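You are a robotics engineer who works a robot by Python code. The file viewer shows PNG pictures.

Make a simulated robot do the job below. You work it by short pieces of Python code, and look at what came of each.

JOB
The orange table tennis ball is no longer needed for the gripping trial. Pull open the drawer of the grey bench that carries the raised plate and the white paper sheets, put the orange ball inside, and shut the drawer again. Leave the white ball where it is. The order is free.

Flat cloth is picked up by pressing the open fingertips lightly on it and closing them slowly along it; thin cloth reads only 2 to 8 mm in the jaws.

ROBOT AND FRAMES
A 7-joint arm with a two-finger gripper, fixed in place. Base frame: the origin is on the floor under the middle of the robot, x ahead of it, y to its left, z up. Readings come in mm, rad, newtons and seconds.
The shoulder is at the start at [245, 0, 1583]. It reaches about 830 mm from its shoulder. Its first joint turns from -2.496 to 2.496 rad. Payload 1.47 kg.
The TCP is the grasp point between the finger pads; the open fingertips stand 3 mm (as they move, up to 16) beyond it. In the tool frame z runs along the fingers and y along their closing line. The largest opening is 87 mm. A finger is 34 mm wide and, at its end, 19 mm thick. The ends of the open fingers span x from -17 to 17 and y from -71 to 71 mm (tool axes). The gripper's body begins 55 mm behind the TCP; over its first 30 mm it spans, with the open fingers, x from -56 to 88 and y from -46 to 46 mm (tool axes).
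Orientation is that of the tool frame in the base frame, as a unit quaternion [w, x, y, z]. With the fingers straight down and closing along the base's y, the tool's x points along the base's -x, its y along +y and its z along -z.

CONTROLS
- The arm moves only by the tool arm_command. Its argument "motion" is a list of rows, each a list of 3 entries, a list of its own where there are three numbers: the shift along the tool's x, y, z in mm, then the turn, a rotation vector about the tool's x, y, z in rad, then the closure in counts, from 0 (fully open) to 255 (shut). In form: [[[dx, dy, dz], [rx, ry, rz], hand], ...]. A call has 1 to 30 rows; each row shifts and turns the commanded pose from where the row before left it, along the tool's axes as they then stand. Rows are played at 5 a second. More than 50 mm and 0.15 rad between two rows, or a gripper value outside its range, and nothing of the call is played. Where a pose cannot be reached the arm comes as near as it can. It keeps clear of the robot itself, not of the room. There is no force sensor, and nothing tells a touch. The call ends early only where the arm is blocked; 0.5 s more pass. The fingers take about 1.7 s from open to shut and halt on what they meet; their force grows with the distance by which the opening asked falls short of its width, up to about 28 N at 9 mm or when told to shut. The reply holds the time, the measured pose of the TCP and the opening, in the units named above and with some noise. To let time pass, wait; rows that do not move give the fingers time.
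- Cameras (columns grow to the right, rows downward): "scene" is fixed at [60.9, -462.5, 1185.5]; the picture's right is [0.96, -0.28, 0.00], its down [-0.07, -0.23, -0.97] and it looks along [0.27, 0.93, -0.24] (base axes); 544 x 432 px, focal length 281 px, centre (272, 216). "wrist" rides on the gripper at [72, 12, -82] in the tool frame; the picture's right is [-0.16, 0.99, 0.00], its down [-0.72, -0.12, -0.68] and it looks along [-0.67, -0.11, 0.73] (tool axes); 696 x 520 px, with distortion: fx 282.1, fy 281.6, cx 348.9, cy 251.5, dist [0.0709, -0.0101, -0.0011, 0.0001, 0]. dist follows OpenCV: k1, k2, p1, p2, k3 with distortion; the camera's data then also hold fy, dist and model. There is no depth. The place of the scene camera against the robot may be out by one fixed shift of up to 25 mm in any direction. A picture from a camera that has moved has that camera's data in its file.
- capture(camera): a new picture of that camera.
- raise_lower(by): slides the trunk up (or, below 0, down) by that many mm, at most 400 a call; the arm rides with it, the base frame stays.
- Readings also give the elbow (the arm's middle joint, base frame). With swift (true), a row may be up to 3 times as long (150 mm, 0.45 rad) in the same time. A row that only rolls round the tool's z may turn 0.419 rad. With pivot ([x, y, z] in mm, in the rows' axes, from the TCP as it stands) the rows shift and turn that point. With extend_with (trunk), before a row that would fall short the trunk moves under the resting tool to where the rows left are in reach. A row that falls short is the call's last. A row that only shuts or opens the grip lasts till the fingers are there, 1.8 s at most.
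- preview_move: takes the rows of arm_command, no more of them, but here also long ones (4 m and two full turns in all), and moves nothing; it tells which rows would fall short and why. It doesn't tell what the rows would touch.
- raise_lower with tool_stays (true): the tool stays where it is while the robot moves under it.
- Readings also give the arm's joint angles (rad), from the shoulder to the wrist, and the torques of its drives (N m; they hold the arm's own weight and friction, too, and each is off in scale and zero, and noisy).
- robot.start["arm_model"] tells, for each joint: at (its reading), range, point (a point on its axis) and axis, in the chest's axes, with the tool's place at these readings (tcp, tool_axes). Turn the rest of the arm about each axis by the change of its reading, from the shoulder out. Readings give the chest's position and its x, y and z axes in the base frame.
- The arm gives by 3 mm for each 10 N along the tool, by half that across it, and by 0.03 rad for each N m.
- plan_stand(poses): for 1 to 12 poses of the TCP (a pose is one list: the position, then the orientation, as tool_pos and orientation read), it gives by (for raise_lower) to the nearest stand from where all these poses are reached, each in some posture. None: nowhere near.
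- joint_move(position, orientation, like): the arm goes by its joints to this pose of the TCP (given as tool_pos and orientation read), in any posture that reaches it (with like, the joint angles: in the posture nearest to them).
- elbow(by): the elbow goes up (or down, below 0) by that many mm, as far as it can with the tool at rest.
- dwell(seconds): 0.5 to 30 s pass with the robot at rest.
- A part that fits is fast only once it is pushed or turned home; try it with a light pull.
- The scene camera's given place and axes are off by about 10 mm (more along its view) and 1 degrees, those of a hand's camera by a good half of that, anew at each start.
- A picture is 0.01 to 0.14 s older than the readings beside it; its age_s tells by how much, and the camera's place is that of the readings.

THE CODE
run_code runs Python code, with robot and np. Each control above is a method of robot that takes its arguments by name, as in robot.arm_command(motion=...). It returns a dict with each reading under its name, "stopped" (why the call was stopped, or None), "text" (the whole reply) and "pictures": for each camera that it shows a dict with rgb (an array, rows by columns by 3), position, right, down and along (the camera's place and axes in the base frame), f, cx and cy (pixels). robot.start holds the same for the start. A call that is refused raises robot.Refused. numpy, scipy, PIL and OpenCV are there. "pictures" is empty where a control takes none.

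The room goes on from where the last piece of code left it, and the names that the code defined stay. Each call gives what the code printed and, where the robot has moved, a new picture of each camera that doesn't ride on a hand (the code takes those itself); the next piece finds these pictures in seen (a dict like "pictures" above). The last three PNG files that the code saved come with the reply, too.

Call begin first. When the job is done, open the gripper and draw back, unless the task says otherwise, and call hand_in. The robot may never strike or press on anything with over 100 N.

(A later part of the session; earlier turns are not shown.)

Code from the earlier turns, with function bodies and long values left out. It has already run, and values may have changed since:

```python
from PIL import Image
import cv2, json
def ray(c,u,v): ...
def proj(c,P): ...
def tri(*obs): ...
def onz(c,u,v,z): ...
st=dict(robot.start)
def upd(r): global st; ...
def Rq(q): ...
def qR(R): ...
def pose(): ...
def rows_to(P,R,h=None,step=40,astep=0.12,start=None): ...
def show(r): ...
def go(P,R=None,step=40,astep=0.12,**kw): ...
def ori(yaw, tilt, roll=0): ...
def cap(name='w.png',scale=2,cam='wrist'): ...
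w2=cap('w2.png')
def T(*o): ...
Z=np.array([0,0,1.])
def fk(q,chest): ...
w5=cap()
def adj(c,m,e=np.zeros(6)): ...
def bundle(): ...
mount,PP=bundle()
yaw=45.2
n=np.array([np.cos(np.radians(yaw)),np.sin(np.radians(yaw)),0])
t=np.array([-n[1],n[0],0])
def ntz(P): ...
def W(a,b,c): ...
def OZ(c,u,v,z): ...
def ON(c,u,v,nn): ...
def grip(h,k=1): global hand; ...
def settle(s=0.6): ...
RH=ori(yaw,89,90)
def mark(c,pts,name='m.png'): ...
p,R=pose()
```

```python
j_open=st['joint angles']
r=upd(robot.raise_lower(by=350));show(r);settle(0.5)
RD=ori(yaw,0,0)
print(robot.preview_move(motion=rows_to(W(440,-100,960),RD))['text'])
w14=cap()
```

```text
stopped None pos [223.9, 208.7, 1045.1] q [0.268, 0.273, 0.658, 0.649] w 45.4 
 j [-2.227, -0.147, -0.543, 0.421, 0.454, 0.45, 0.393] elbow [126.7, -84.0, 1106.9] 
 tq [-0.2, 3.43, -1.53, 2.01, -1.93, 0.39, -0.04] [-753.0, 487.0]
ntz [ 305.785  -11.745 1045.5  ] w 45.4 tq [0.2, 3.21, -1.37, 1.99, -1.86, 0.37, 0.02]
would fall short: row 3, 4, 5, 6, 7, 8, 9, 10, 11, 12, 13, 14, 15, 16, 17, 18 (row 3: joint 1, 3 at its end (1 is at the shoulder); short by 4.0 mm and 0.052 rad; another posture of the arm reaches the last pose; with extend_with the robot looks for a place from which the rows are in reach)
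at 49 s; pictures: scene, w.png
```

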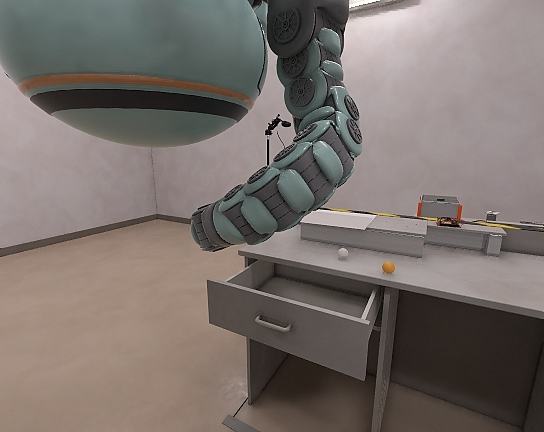

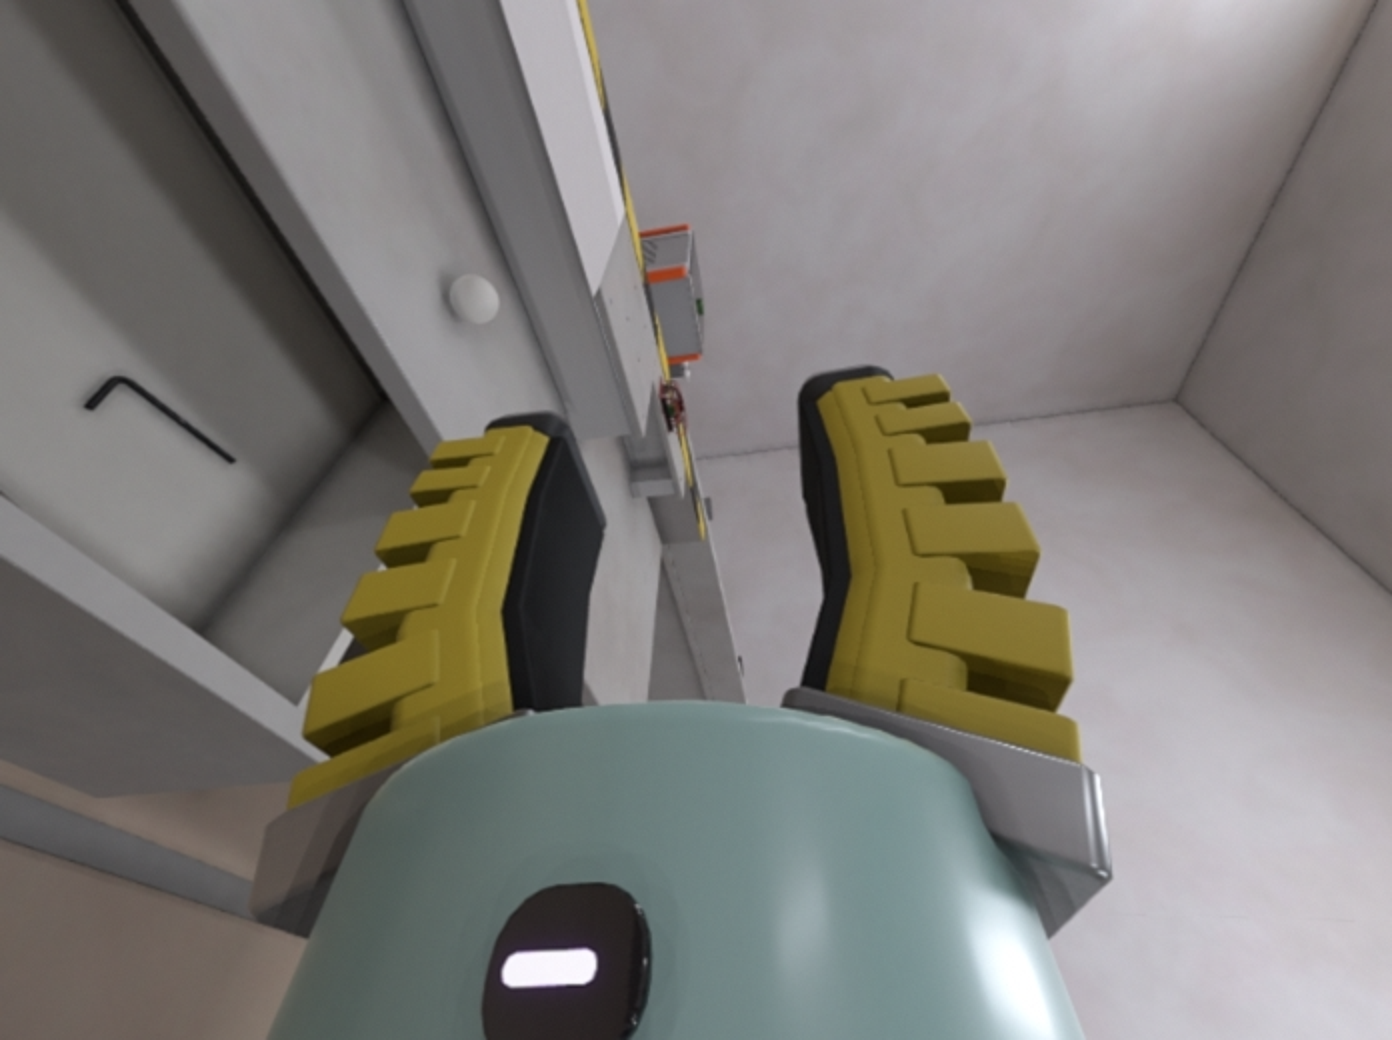

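```python
def path(wps,step=40,astep=0.12):
    rows=[];s_=pose()
    for P,R in wps:
        rows+=rows_to(P,R,start=s_,step=step,astep=astep);s_=(np.array(P,float),R)
    return rows
def prev(wps,**k):
    rows=path(wps,**k);tx=robot.preview_move(motion=rows)['text'];print(len(rows),tx);return tx.startswith('every')
def run(wps,**k):
    r=upd(robot.arm_command(motion=path(wps,**k)));show(r);settle(0.5);return r
wps=[(W(450,-12,1045),RH),(W(450,-100,900),RD)]
if prev(wps):
    run(wps);w15=cap()
```

```text
22 every row is in reach
stopped None pos [386.6, 250.0, 902.9] q [-0.002, -0.385, 0.923, -0.002] w 45.4 
 j [-0.909, 0.026, -0.271, 0.485, -0.592, -0.658, -0.087] elbow [262.3, 145.3, 1097.5] 
 tq [0.53, 6.13, -0.93, 2.6, -0.05, -0.08, 0.0] [-753.0, 487.0]
ntz [449.521 -98.302 902.7  ] w 45.4 tq [0.13, 7.03, -1.17, 2.29, 0.01, -0.07, 0.0]
at 54 s; pictures: scene, w.png
```

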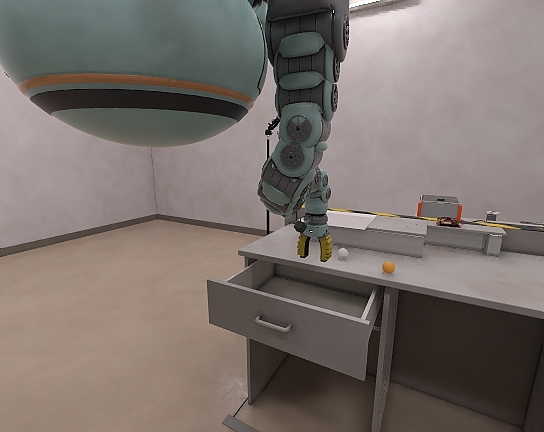

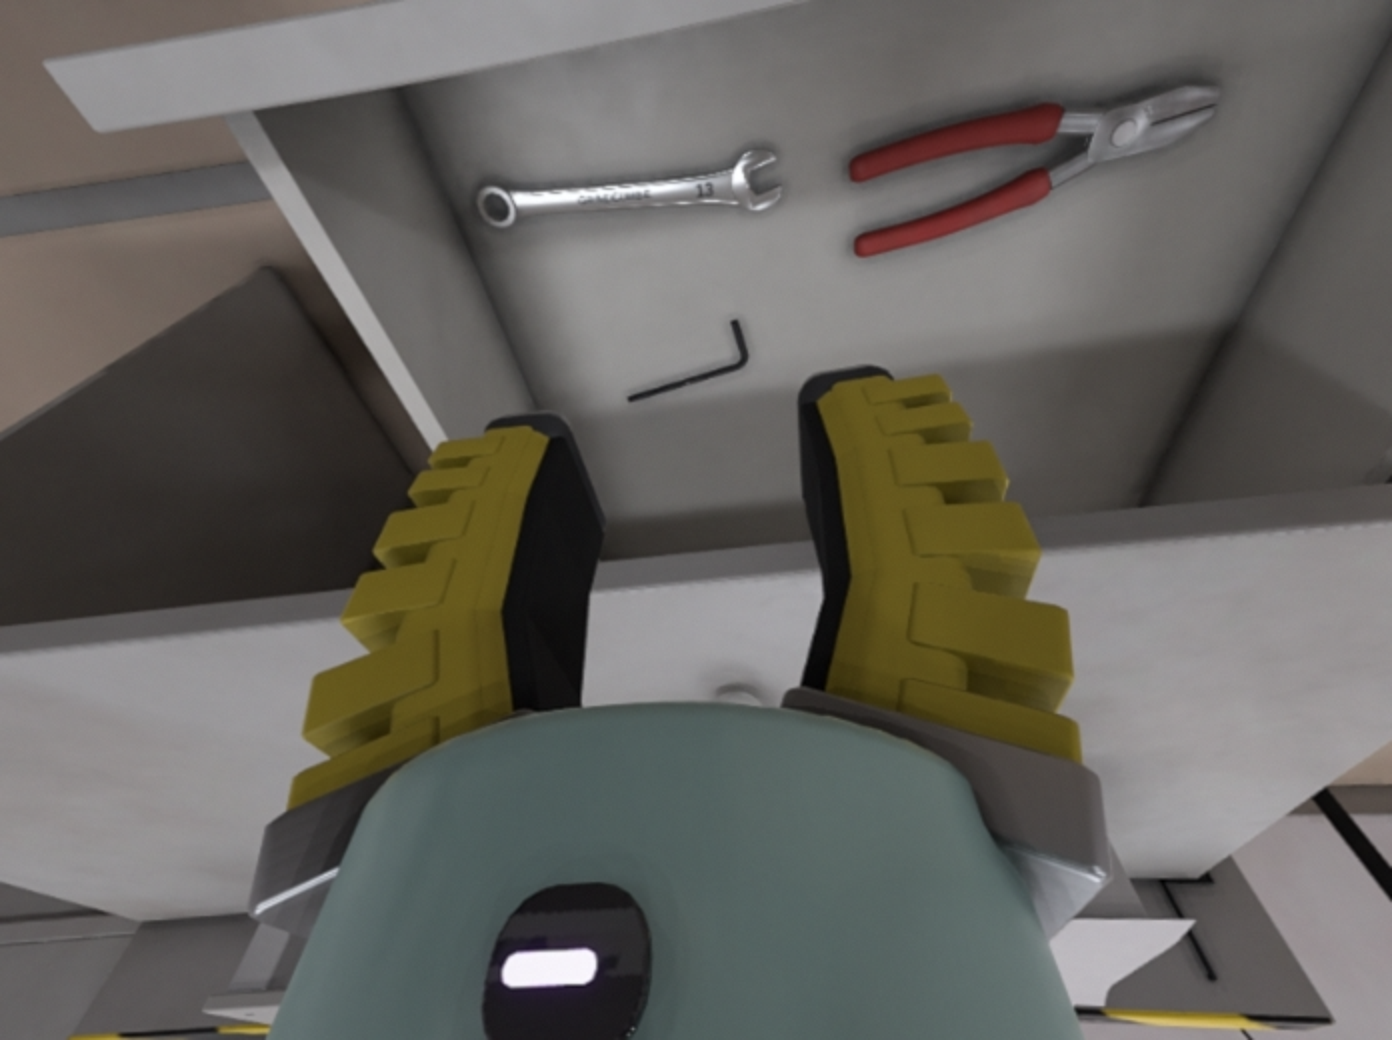

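```python
def TA(*o):
    P,e=tri(*[(adj(c,mount),(u-.5)/2,(v-.5)/2) for c,u,v in o]);print(ntz(P),e);return P
TA((w14,234,461),(w15,630,399));TA((w14,88,407),(w15,735,321));TA((w14,119,379),(w15,744,360))
wps=[(W(520,-200,930),RD)]
if prev(wps): run(wps);w16=cap()
```

```text
[ 588.995 -175.297  624.704] [0.7, 0.7]
[543.402 -91.938 620.279] [0.8, 0.8]
[573.087 -88.816 620.201] [1.0, 1.0]
4 every row is in reach
stopped None pos [506.9, 226.5, 927.9] q [0.001, -0.385, 0.923, 0.002] w 45.4 
 j [-0.347, 0.103, -0.408, 0.389, -0.812, -0.623, -0.433] elbow [355.8, 170.4, 1137.2] 
 tq [-0.05, 8.33, -2.88, 2.16, -0.12, -0.06, 0.04] [-753.0, 487.0]
ntz [ 517.826 -200.152  928.   ] w 45.4 tq [0.25, 8.33, -3.04, 1.89, 0.0, -0.06, -0.01]
at 57 s; pictures: scene, w.png
```

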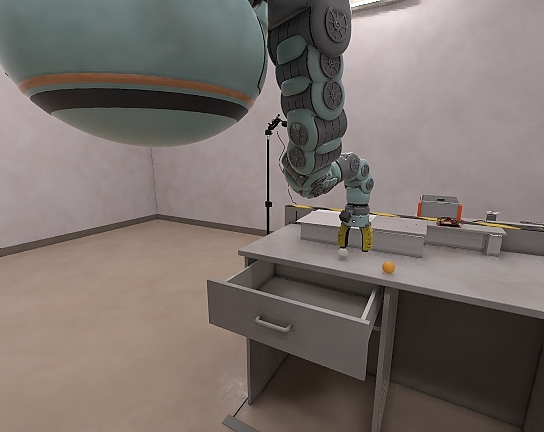

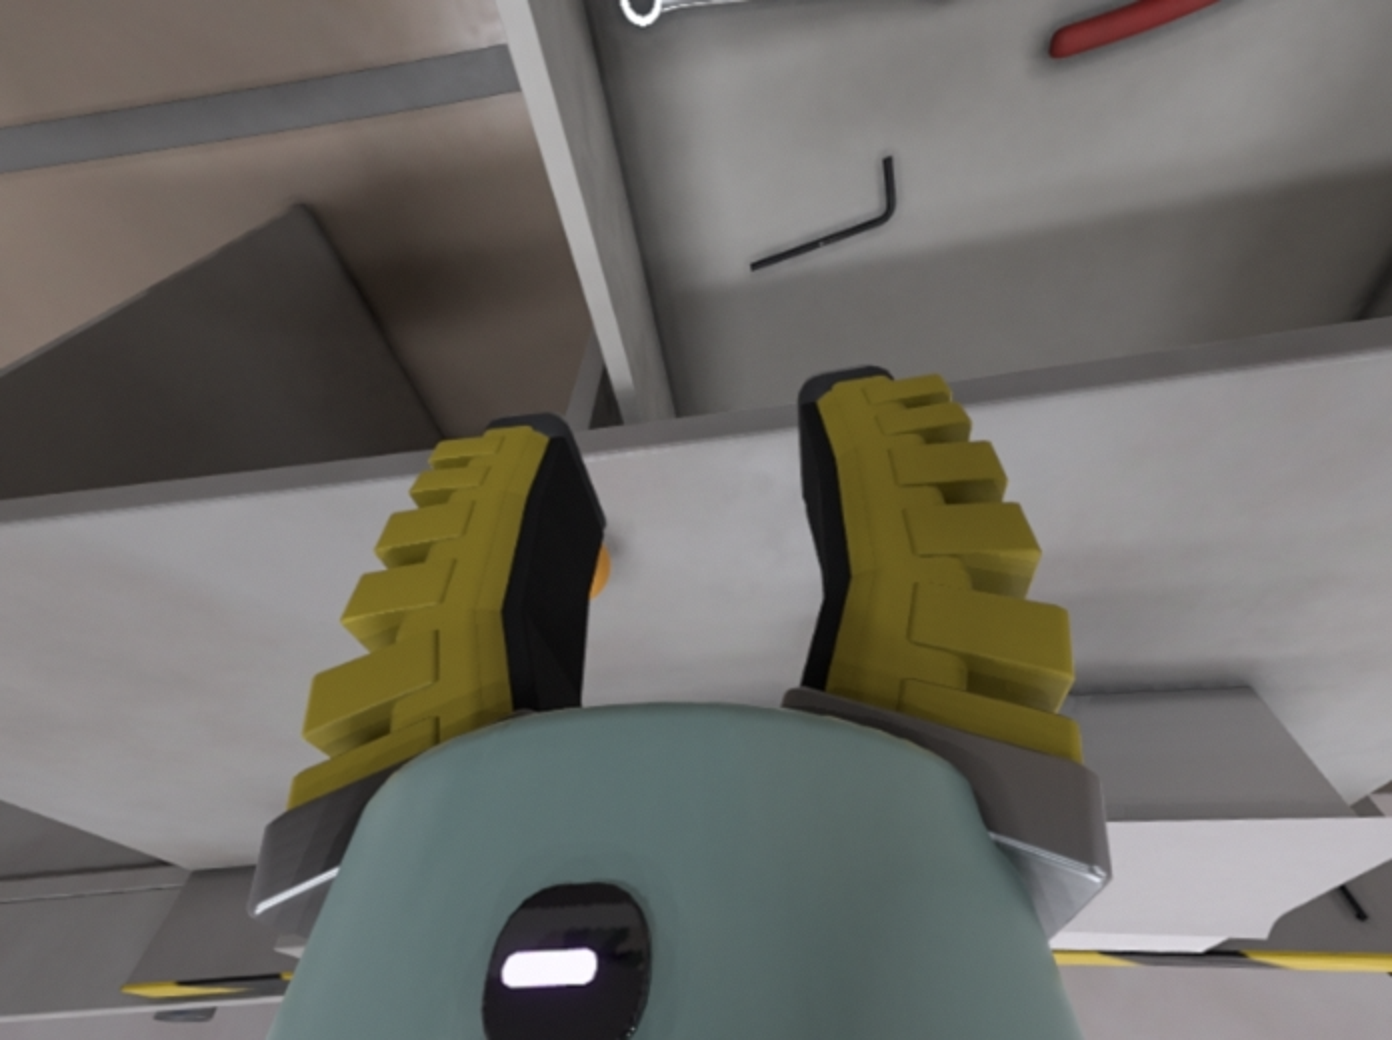

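```python
TA((w14,234,461),(w15,630,399),(w16,752,267));TA((w14,88,407),(w15,735,321),(w16,888,158));TA((w15,860,246),(w16,1056,46));TA((w15,497,206),(w16,641,5))
def topmap(c,z,name,n0=350,n1=750,t0=-320,t1=300,k=2):
    tt,nn=np.meshgrid(np.arange(t1,t0,-1/k),np.arange(n1,n0,-1/k))
    P=nn.reshape(-1,1)*n+tt.reshape(-1,1)*t+Z*z
    uv=proj(adj(c,mount),P).astype(np.float32).reshape(*tt.shape,2)
    im=cv2.remap(c['rgb'],uv[...,0],uv[...,1],cv2.INTER_CUBIC)
    for a in range(-300,301,50):
        x=int((t1-a)*k);cv2.line(im,(x,0),(x,im.shape[0]),(0,160,255),1);cv2.putText(im,str(a),(x+2,14),0,.45,(255,255,0))
    for a in range(350,751,50):
        y=int((n1-a)*k);cv2.line(im,(0,y),(im.shape[1],y),(0,160,255),1);cv2.putText(im,str(a),(2,y-2),0,.45,(255,255,0))
    Image.fromarray(im).save(name)
topmap(w15,619,'m.png')
print('front inner top',OZ(w15,500,62,769),OZ(w15,46,62,769),OZ(w15,100,131,769))
print('top edge',OZ(w15,700,580,797.5),OZ(w16,700,441,797.5),OZ(w14,300,240,797.5))
for roll in (0,90,-90):
  R=ori(yaw,0,roll)
  print(roll,robot.plan_stand(poses=[list(W(653,-287,z))+qR(R) for z in (815,900)])['text'],robot.plan_stand(poses=[list(W(510,-20,z))+qR(R) for z in (640,750,850)])['text'])
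```

```text
[ 591.013 -176.359  622.141] [0.7, 1.0, 0.3]
[544.171 -92.186 619.124] [0.8, 0.9, 0.2]
[509.636 -11.541 617.341] [0.6, 0.6]
[ 456.03  -221.731  616.679] [1.9, 1.9]
front inner top [ 384.54  -149.589  769.   ] [ 368.78  -278.108  769.   ] [ 385.185 -277.947  769.   ]
top edge [ 594.92  -123.194  797.5  ] [ 597.828 -212.334  797.5  ] [578.835 -20.651 797.5  ]
0 by: -300.0 by: None
90 by: -300.0 by: None
-90 by: -300.0 by: None
at 57 s; pictures: scene, m.png
```

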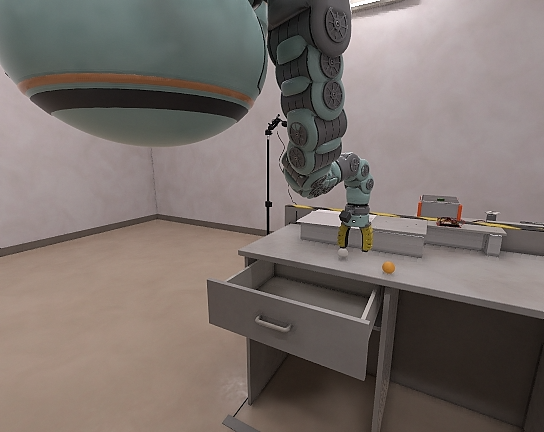

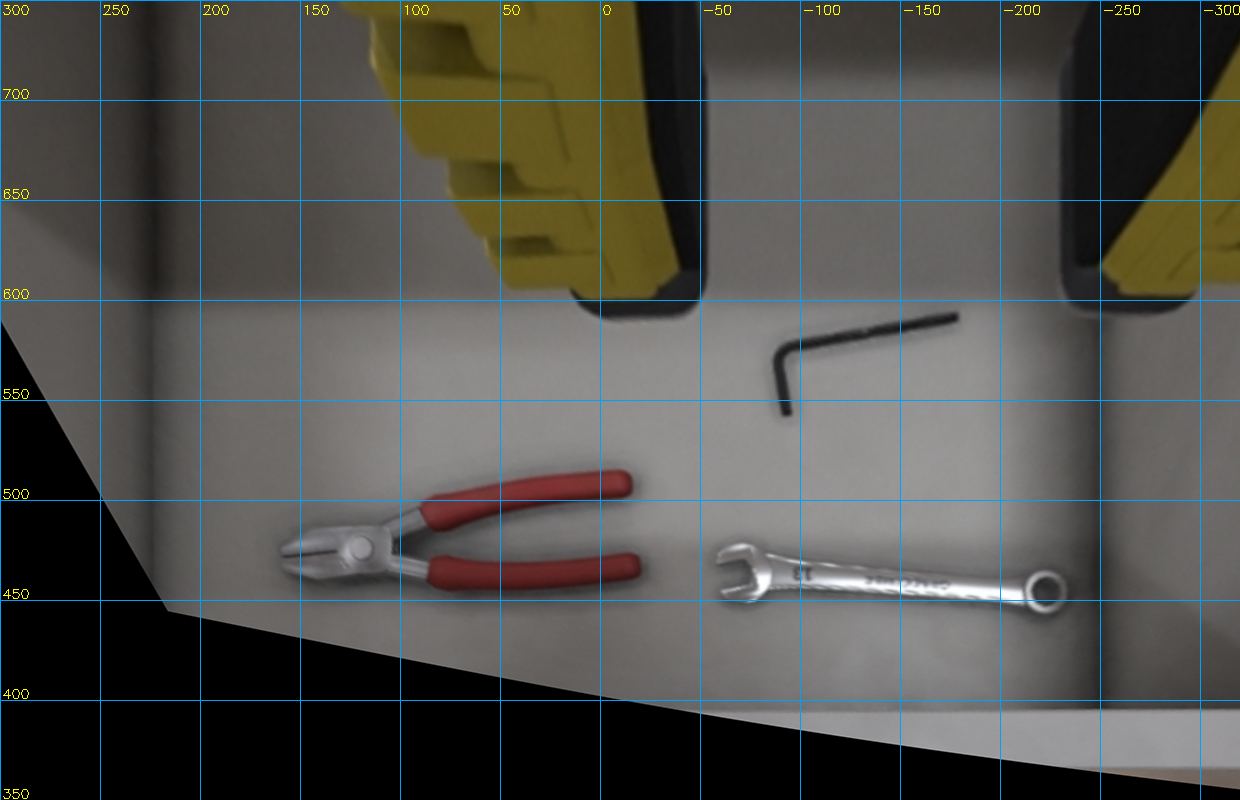

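```python
RP=ori(yaw,0,90);print(RP.as_matrix()[:,0]@t)
grip(0)
for z in (1000,1050,1100,1150,1200):
    print(z,end=' ');prev([(W(653,-287,z),RP)])
for z in (800,850,900,950,1000,1050,1100):
    print(z,end=' ');prev([(W(510,-150,z),RP)])
```

```text
1.0000000000000002
stopped None pos [508.1, 226.7, 929.5] q [0.001, -0.385, 0.923, 0.002] w 87.2 
 j [-0.347, 0.105, -0.408, 0.391, -0.812, -0.625, -0.435] elbow [356.1, 171.5, 1136.9] 
 tq [0.54, 7.86, -2.96, 1.72, 0.05, -0.1, -0.03] [-753.0, 487.0]
1000 14 would fall short: row 14 (row 14: the arm can't take that pose from this posture; short by 5.0 mm and 0.035 rad; the last pose is in reach with the trunk moved by -50.0 mm; with extend_with the robot looks for a place from which the rows are in reach)
1050 14 every row is in reach
1100 14 every row is in reach
1150 14 every row is in reach
1200 14 every row is in reach
800 14 every row is in reach
850 14 every row is in reach
900 14 every row is in reach
950 14 every row is in reach
1000 14 every row is in reach
1050 14 would fall short: row 13, 14 (row 13: joint 3, 6 at its end (1 is at the shoulder); short by 6.0 mm and 0.052 rad; the last pose is in reach with the trunk moved by 50.0 mm; with extend_with the robot looks for a place from which the rows are in reach)
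1100 14 would fall short: row 10, 11, 12, 13, 14 (row 10: joint 3, 6 at its end (1 is at the shoulder); short by 15.0 mm and 0.105 rad; the last pose is in reach with the trunk moved by 100.0 mm; with extend_with the robot looks for a place from which the rows are in reach)
at 58 s; pictures: scene
```

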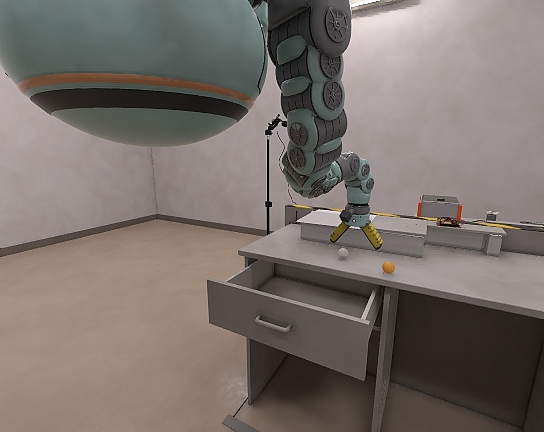

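```python
run([(W(653,-287,1120),RP)]);w17=cap('w2.png')
r=upd(robot.raise_lower(by=-170));show(r);settle();w18=cap('w3.png')
```

```text
stopped None pos [664.7, 261.4, 1119.6] q [0.0, 0.383, 0.924, -0.001] w 87.2 
 j [-0.138, 0.553, -0.283, 0.035, 0.047, -0.595, 1.494] elbow [543.4, 153.1, 1335.9] 
 tq [-0.13, 12.23, 0.69, 2.03, -0.03, 0.11, 0.01] [-753.0, 487.0]
ntz [ 653.922 -287.814 1119.2  ] w 87.2 tq [0.36, 11.99, 0.66, 2.86, -0.05, -0.05, -0.04]
stopped None pos [666.3, 261.2, 949.3] q [0.001, 0.381, 0.925, -0.002] w 87.2 
 j [-0.136, 0.553, -0.283, 0.033, 0.045, -0.595, 1.494] elbow [541.0, 155.1, 1168.4] 
 tq [0.25, 12.5, 0.81, 3.23, -0.03, -0.07, -0.03] [-573.0, 667.0]
ntz [ 655.05  -288.808  949.3  ] w 87.2 tq [0.23, 12.33, 0.8, 2.91, -0.01, -0.05, -0.01]
at 65 s; pictures: scene, w2.png, w3.png
```

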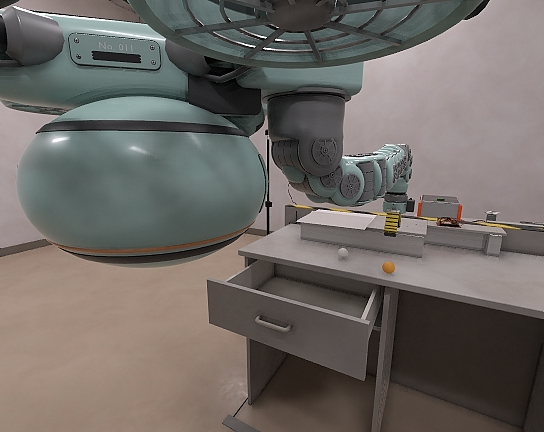

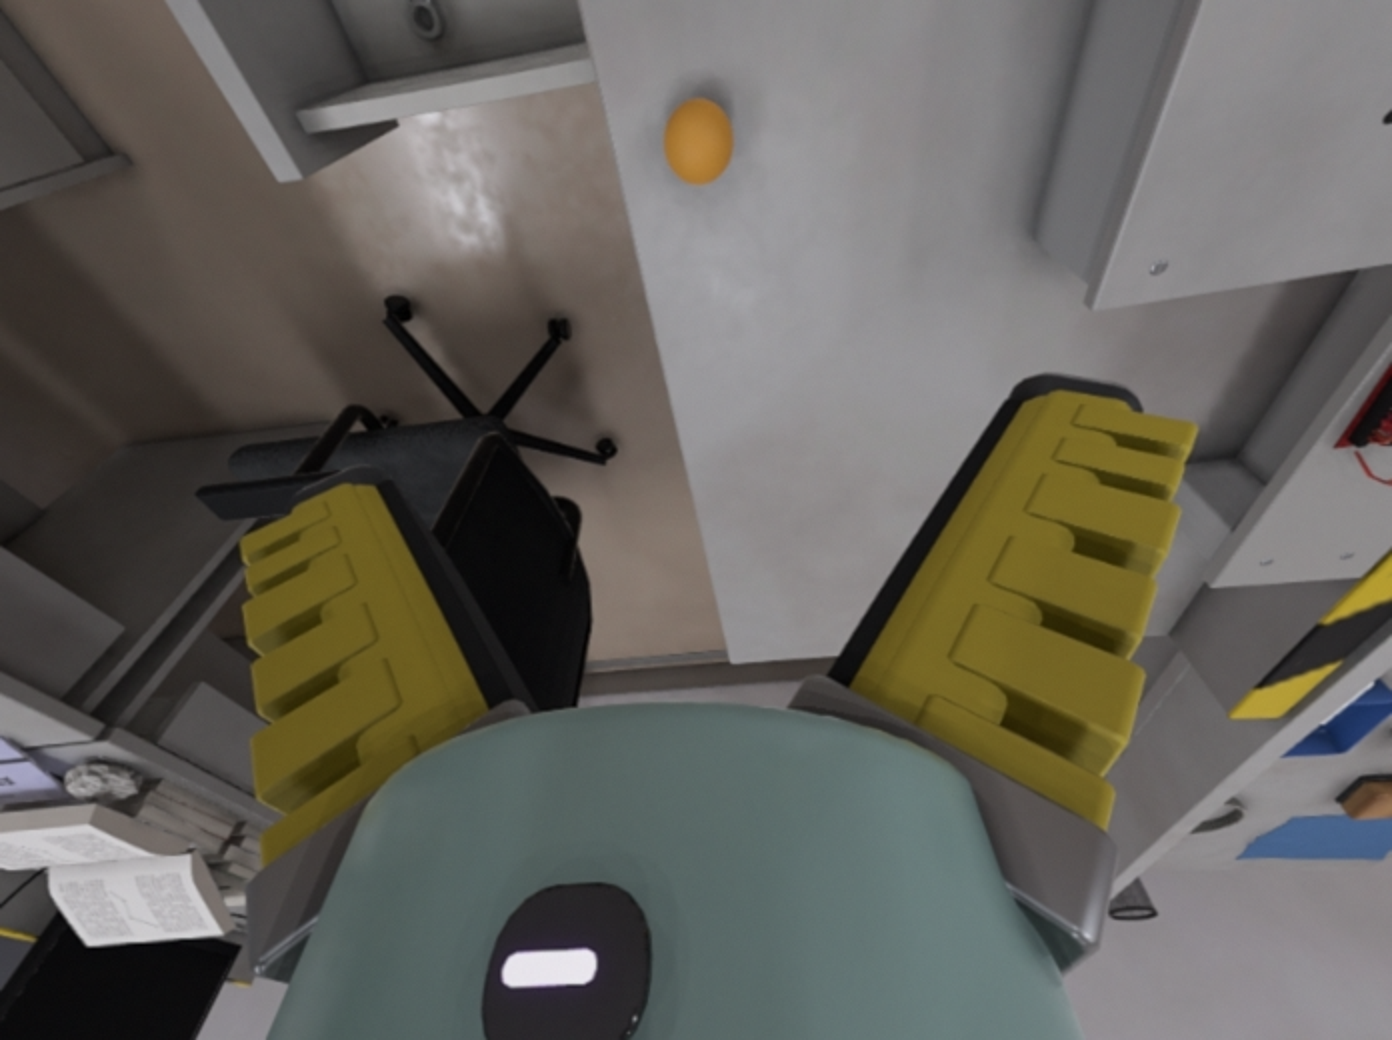

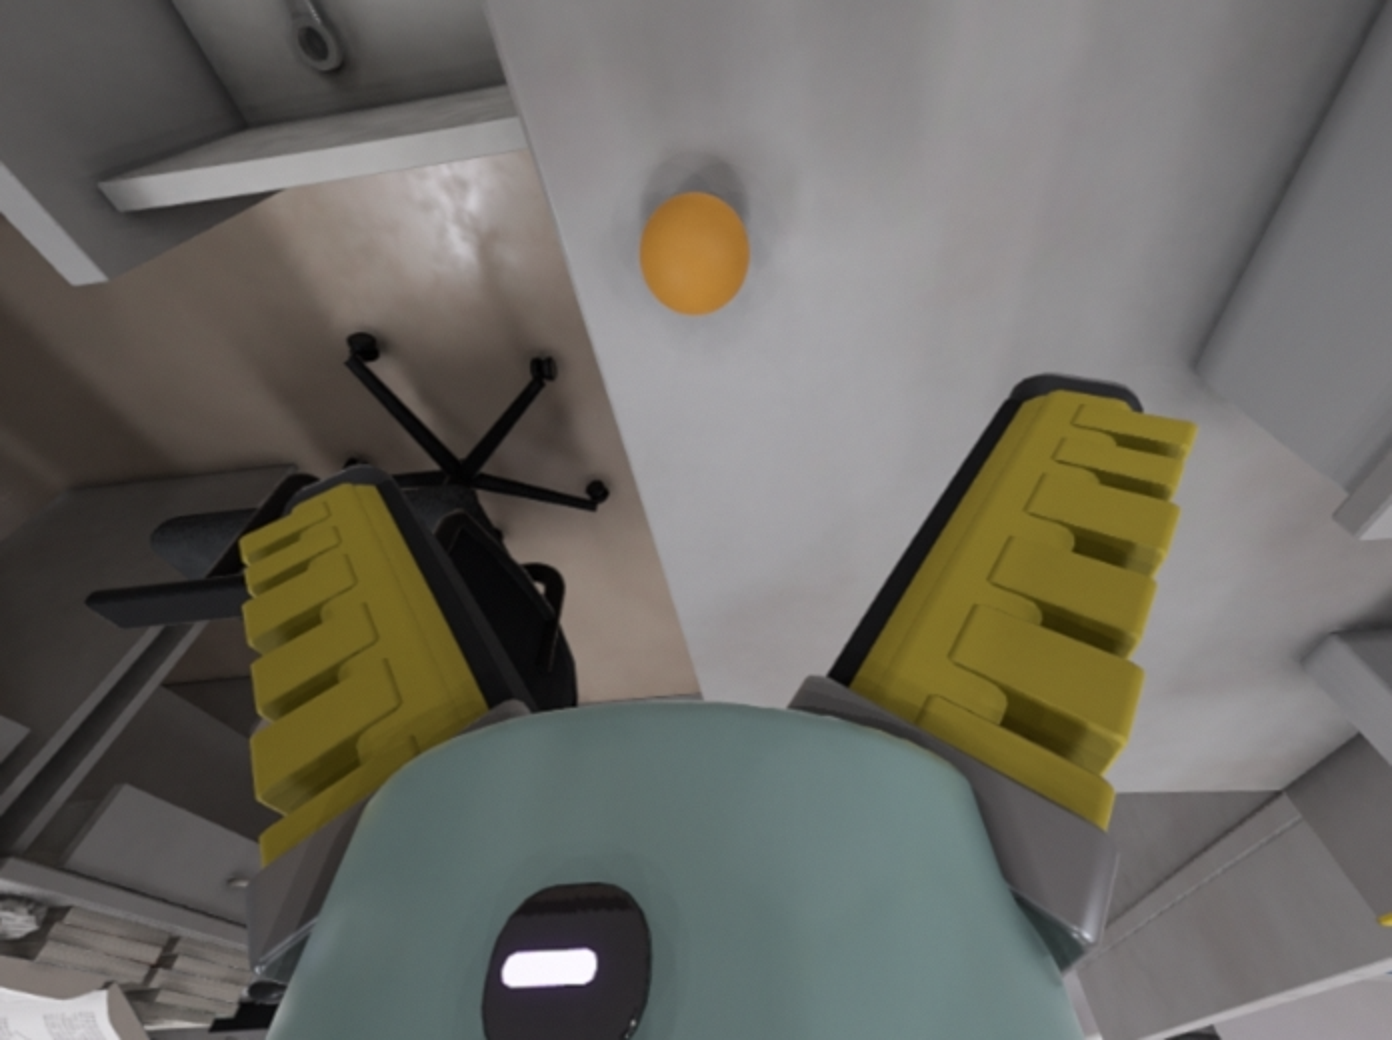

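```python
def ballfit(c,rad=20):
    im=cv2.resize(c['rgb'],None,fx=4,fy=4,interpolation=cv2.INTER_CUBIC).astype(float)
    hsv=cv2.cvtColor(im.astype(np.uint8),cv2.COLOR_RGB2HSV)
    d=im[...,0]-im[...,2]
    m=((d>55)&(im[...,0]>1.22*im[...,1])&(hsv[...,0]>8)&(hsv[...,0]<22)).astype(np.uint8)
    cs,_=cv2.findContours(m,cv2.RETR_EXTERNAL,cv2.CHAIN_APPROX_NONE)
    k=max(cs,key=cv2.contourArea)[::6,0].astype(float)
    ca=adj(c,mount)
    D=np.array([ray(ca,(u-1.5)/4,(v-1.5)/4)[1] for u,v in k])
    keep=np.ones(len(D),bool)
    for _ in range(4):
        a=np.linalg.lstsq(D[keep],np.ones(keep.sum()),rcond=None)[0];ax=a/np.linalg.norm(a);ang=np.arccos(1/np.linalg.norm(a))
        e=np.arccos(D@ax)-ang;keep=np.abs(e)<max(2*e[keep].std(),0.002)
    P=ca['position']+ax*rad/np.sin(ang)
    print('ball',ntz(P),'ang',ang,'rms px',e[keep].std()*282)
    return ca['position'],ax,ang
b17=ballfit(w17);b18=ballfit(w18)
p,R=pose();go(W(654,-287,875),RP,step=20);settle();w19=cap();b19=ballfit(w19)
def trib(*bs):
    A=np.zeros((3,3));b=np.zeros(3)
    for o,d,_ in bs:
        M=np.eye(3)-np.outer(d,d);A+=M;b+=M@o
    P=np.linalg.solve(A,b);print('tri',ntz(P),[round(np.linalg.norm(P-o)*np.sin(a),2) for o,d,a in bs]);return P
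trib(b17,b18,b19);trib(b17,b18,b19,ballfit(w2),ballfit(w5))
```

```text
ball [ 650.402 -289.733  807.899] ang 0.04998240233492932 rms px 0.09858743826737087
ball [ 650.161 -287.513  813.845] ang 0.08700452292454548 rms px 0.10497641633614431
stopped None pos [666.4, 262.3, 875.5] q [-0.001, 0.381, 0.925, -0.001] w 87.2 
 j [-0.248, 0.51, -0.208, 0.005, -0.014, -0.52, 1.445] elbow [540.1, 164.1, 1121.8] 
 tq [0.58, 13.09, 0.14, 2.54, -0.05, -0.02, 0.03] [-573.0, 667.0]
ntz [ 655.406 -287.89   875.2  ] w 87.2 tq [0.23, 13.02, 0.19, 2.85, 0.02, -0.05, -0.02]
ball [ 650.664 -288.183  813.657] ang 0.12440467500110008 rms px 0.172654906780773
tri [ 650.392 -288.544  812.482] [np.float64(19.76), np.float64(20.14), np.float64(20.15)]
ball [ 659.532 -289.237  811.729] ang 0.055137013062319044 rms px 0.09766463921742174
ball [ 669.096 -304.203  811.801] ang 0.038732427192548935 rms px 0.0992407696634419
tri [ 651.144 -286.588  817.167] [np.float64(19.51), np.float64(19.7), np.float64(19.52), np.float64(19.43), np.float64(19.01)]
at 67 s; pictures: scene, w.png
```

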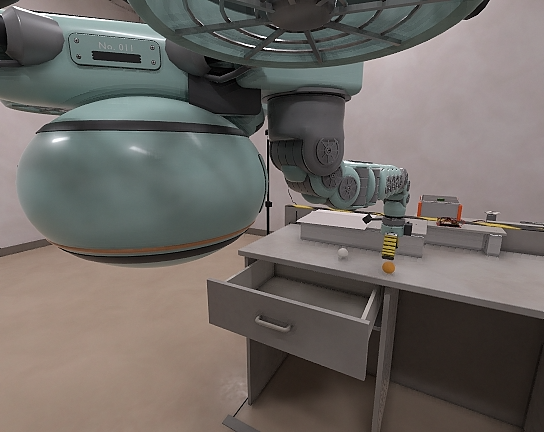

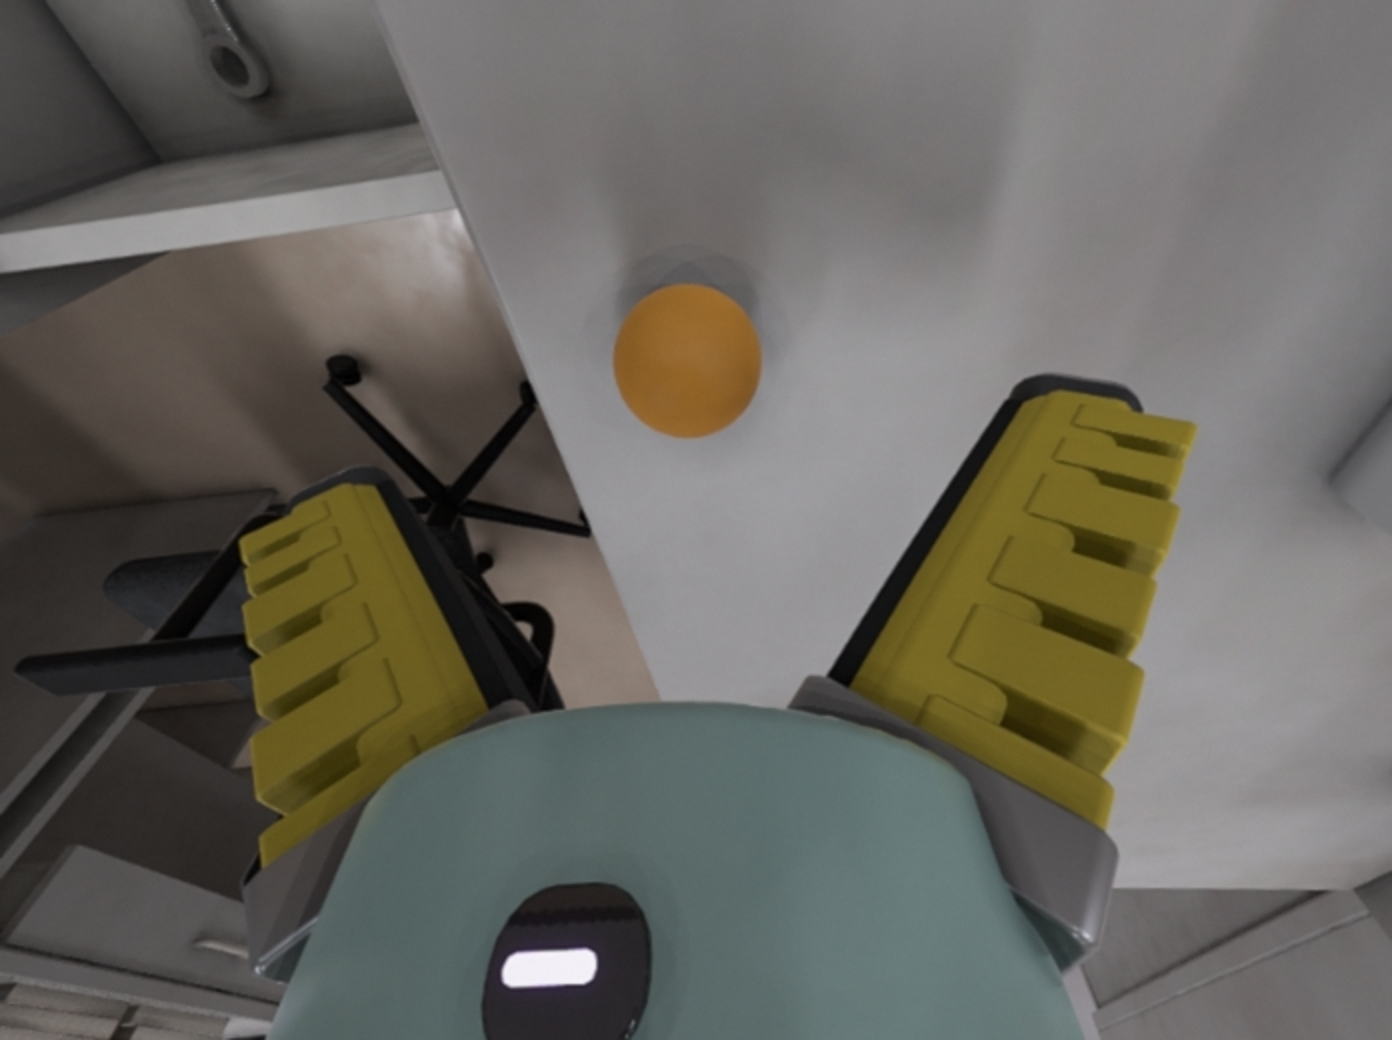

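```python
grip(78)
go(W(652.5,-288,875),RP);settle()
r=upd(robot.raise_lower(by=-35));settle();w20=cap();b20=ballfit(w20)
def intool(P):
    p,R=pose();return R.inv().apply(P-p)
def ballpos(b): return b[0]+b[1]*20/np.sin(b[2])
print(intool(ballpos(b20)))
```

```text
stopped None pos [666.1, 262.2, 875.2] q [-0.001, 0.382, 0.924, 0.0] w 61.1 
 j [-0.241, 0.51, -0.213, 0.005, -0.014, -0.518, 1.449] elbow [539.3, 164.2, 1123.9] 
 tq [0.24, 13.41, 0.2, 2.87, 0.01, -0.04, -0.01] [-573.0, 667.0]
stopped None pos [663.2, 260.4, 873.9] q [-0.001, 0.382, 0.924, 0.0] w 61.1 
 j [-0.183, 0.513, -0.251, -0.002, -0.012, -0.513, 1.468] elbow [540.6, 158.1, 1125.0] 
 tq [-0.1, 12.48, 0.48, 2.81, 0.08, -0.12, -0.06] [-573.0, 667.0]
ntz [ 652.087 -286.818  873.9  ] w 61.1 tq [0.18, 12.68, 0.31, 2.86, 0.0, -0.04, -0.01]
ntz [ 651.164 -287.875  839.6  ] w 61.1 tq [0.31, 12.71, 0.22, 2.86, 0.01, -0.05, 0.0]
ball [ 648.639 -289.74   814.58 ] ang 0.1528386036758208 rms px 0.30172785181777
[-1.91  -2.507 25.019]
at 71 s; pictures: scene, w.png
```

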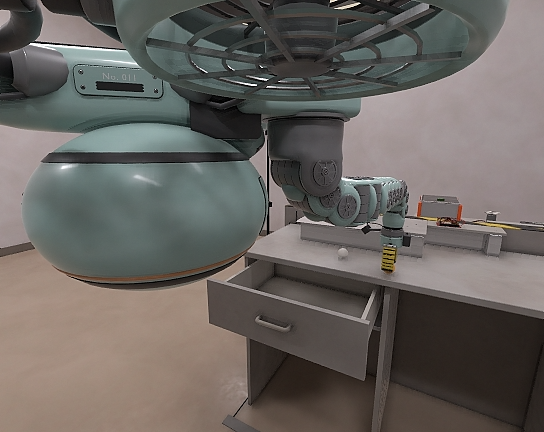

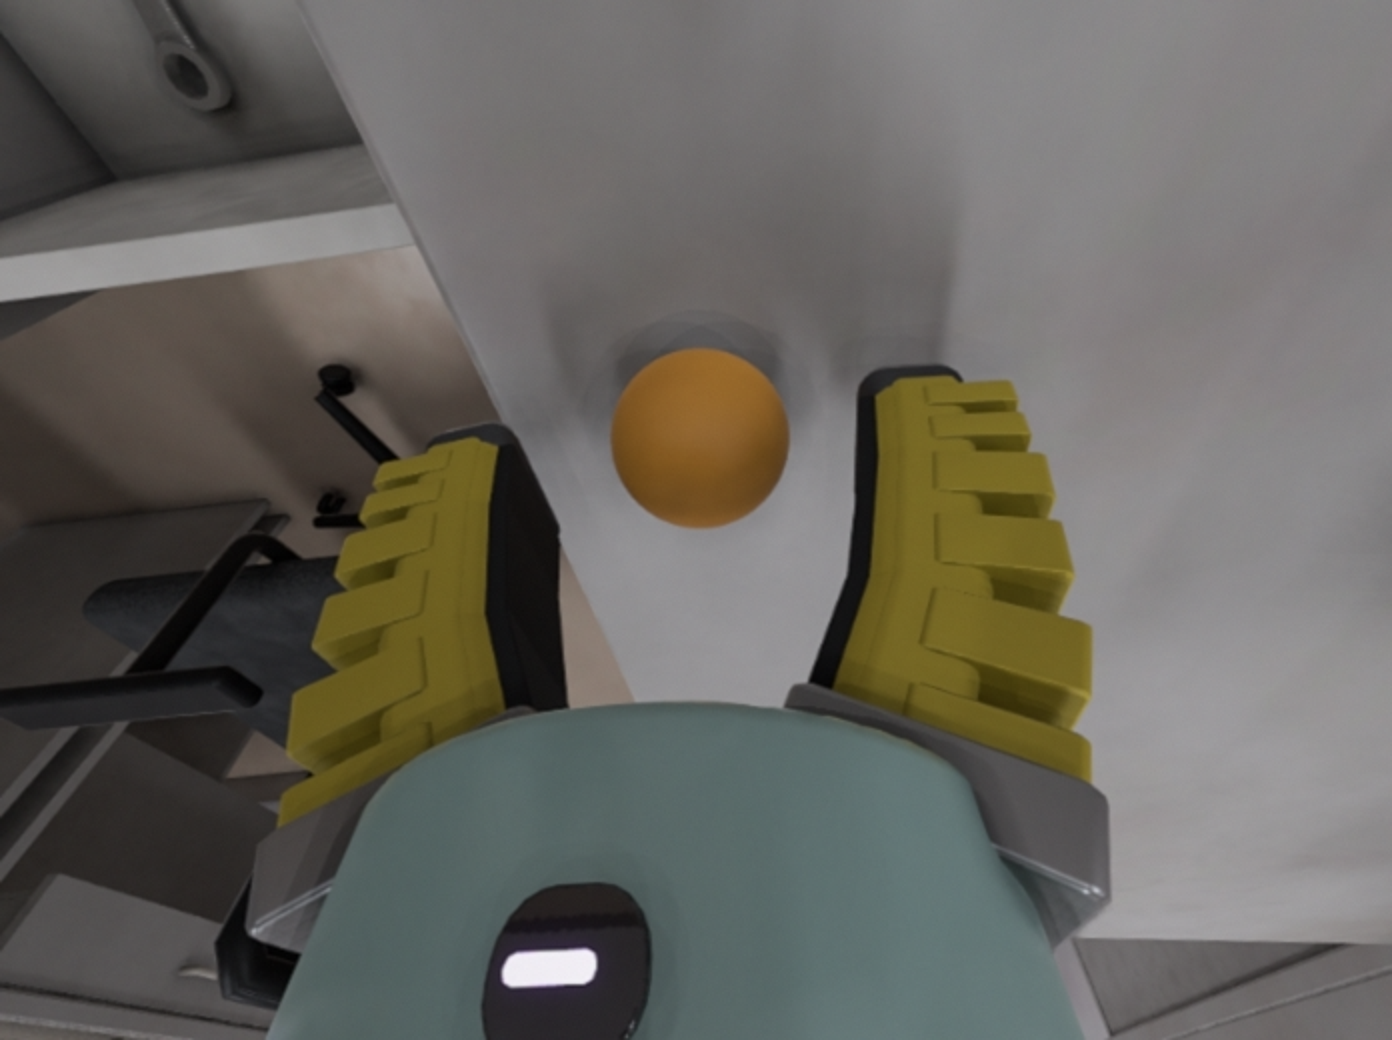

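```python
p,R=pose()
go(p-t*1.5-Z*22,R,step=8);settle();w21=cap();b21=ballfit(w21);print(intool(ballpos(b21)))
ca=adj(w21,mount);p,R=pose()
for uv in [(872,368),(860,385),(855,490),(500,425),(517,440),(559,528)]:
    o,d=ray(ca,(uv[0]-.5)/2,(uv[1]-.5)/2);o=R.inv().apply(o-p);d=R.inv().apply(d)
    print(uv,[o+d*(z-o[2])/d[2] for z in (10,14)])
```

```text
stopped None pos [663.6, 260.6, 819.4] q [-0.001, 0.381, 0.925, 0.0] w 61.1 
 j [-0.284, 0.492, -0.182, 0.007, -0.031, -0.503, 1.429] elbow [539.6, 164.4, 1073.2] 
 tq [0.66, 13.16, -0.17, 2.76, 0.0, -0.06, 0.03] [-538.0, 702.0]
ntz [ 652.72  -287.739  819.1  ] w 61.1 tq [0.36, 13.27, -0.06, 2.83, 0.0, -0.05, 0.0]
ball [ 649.493 -288.611  814.447] ang 0.17597416735884436 rms px 0.26173570502942145
[-0.887 -3.221  4.653]
(872, 368) [array([19.979, 32.6  , 10.   ]), array([17.514, 33.566, 14.   ])]
(860, 385) [array([16.856, 30.69 , 10.   ]), array([14.251, 31.57 , 14.   ])]
(855, 490) [array([-8.774, 30.646, 10.   ]), array([-12.525,  31.524,  14.   ])]
(500, 425) [array([ 18.456, -36.841,  10.   ]), array([ 15.922, -38.981,  14.   ])]
(517, 440) [array([ 14.601, -35.004,  10.   ]), array([ 11.895, -37.062,  14.   ])]
(559, 528) [array([-10.338, -34.949,  10.   ]), array([-14.159, -37.005,  14.   ])]
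at 72 s; pictures: scene, w.png
```

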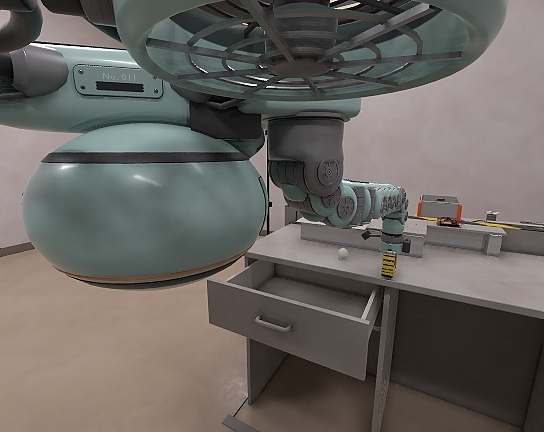

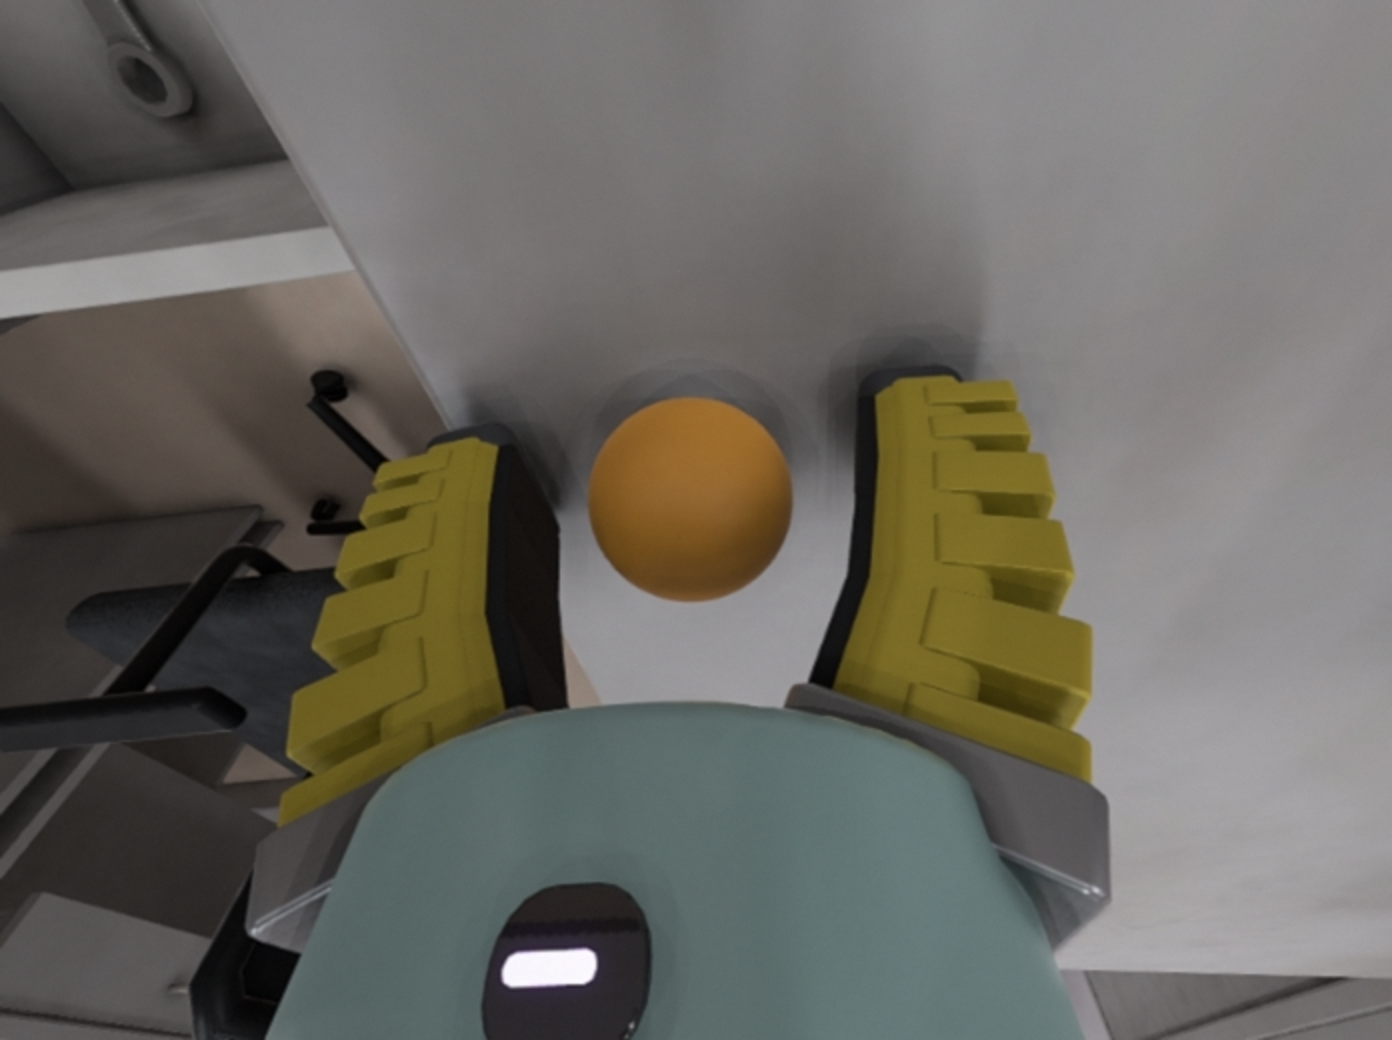

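```python
p,R=pose()
go(p-t*2-n*1-Z*2.5,R);settle();c=cap('w2.png');print(intool(ballpos(ballfit(c))))
rows=[[[0,0,0],[0,0,0],h] for h in (100,120,132,144,154,164)]
r=upd(robot.arm_command(motion=rows));hand=164;settle();w22=cap('w3.png');print(intool(ballpos(ballfit(w22))))
```

```text
stopped None pos [665.2, 256.9, 816.0] q [-0.001, 0.382, 0.924, 0.0] w 61.1 
 j [-0.271, 0.49, -0.187, 0.005, -0.035, -0.499, 1.428] elbow [540.2, 160.9, 1070.5] 
 tq [0.0, 13.42, -0.21, 2.74, 0.05, -0.05, -0.05] [-538.0, 702.0]
ntz [ 651.154 -290.704  816.2  ] w 61.1 tq [0.25, 13.19, 0.05, 3.17, 0.0, -0.03, -0.01]
ball [ 650.029 -288.086  814.194] ang 0.18136877600788284 rms px 0.22504120407192482
[ 2.612 -1.129  2.012]
ntz [ 651.295 -290.704  816.5  ] w 36.2 tq [0.23, 12.67, 0.02, 2.79, 0.01, -0.05, -0.02]
ball [ 647.503 -290.409  812.268] ang 0.1757356895582425 rms px 1.4915363528085823
[ 0.279 -3.79   4.235]
at 77 s; pictures: scene, w2.png, w3.png
```

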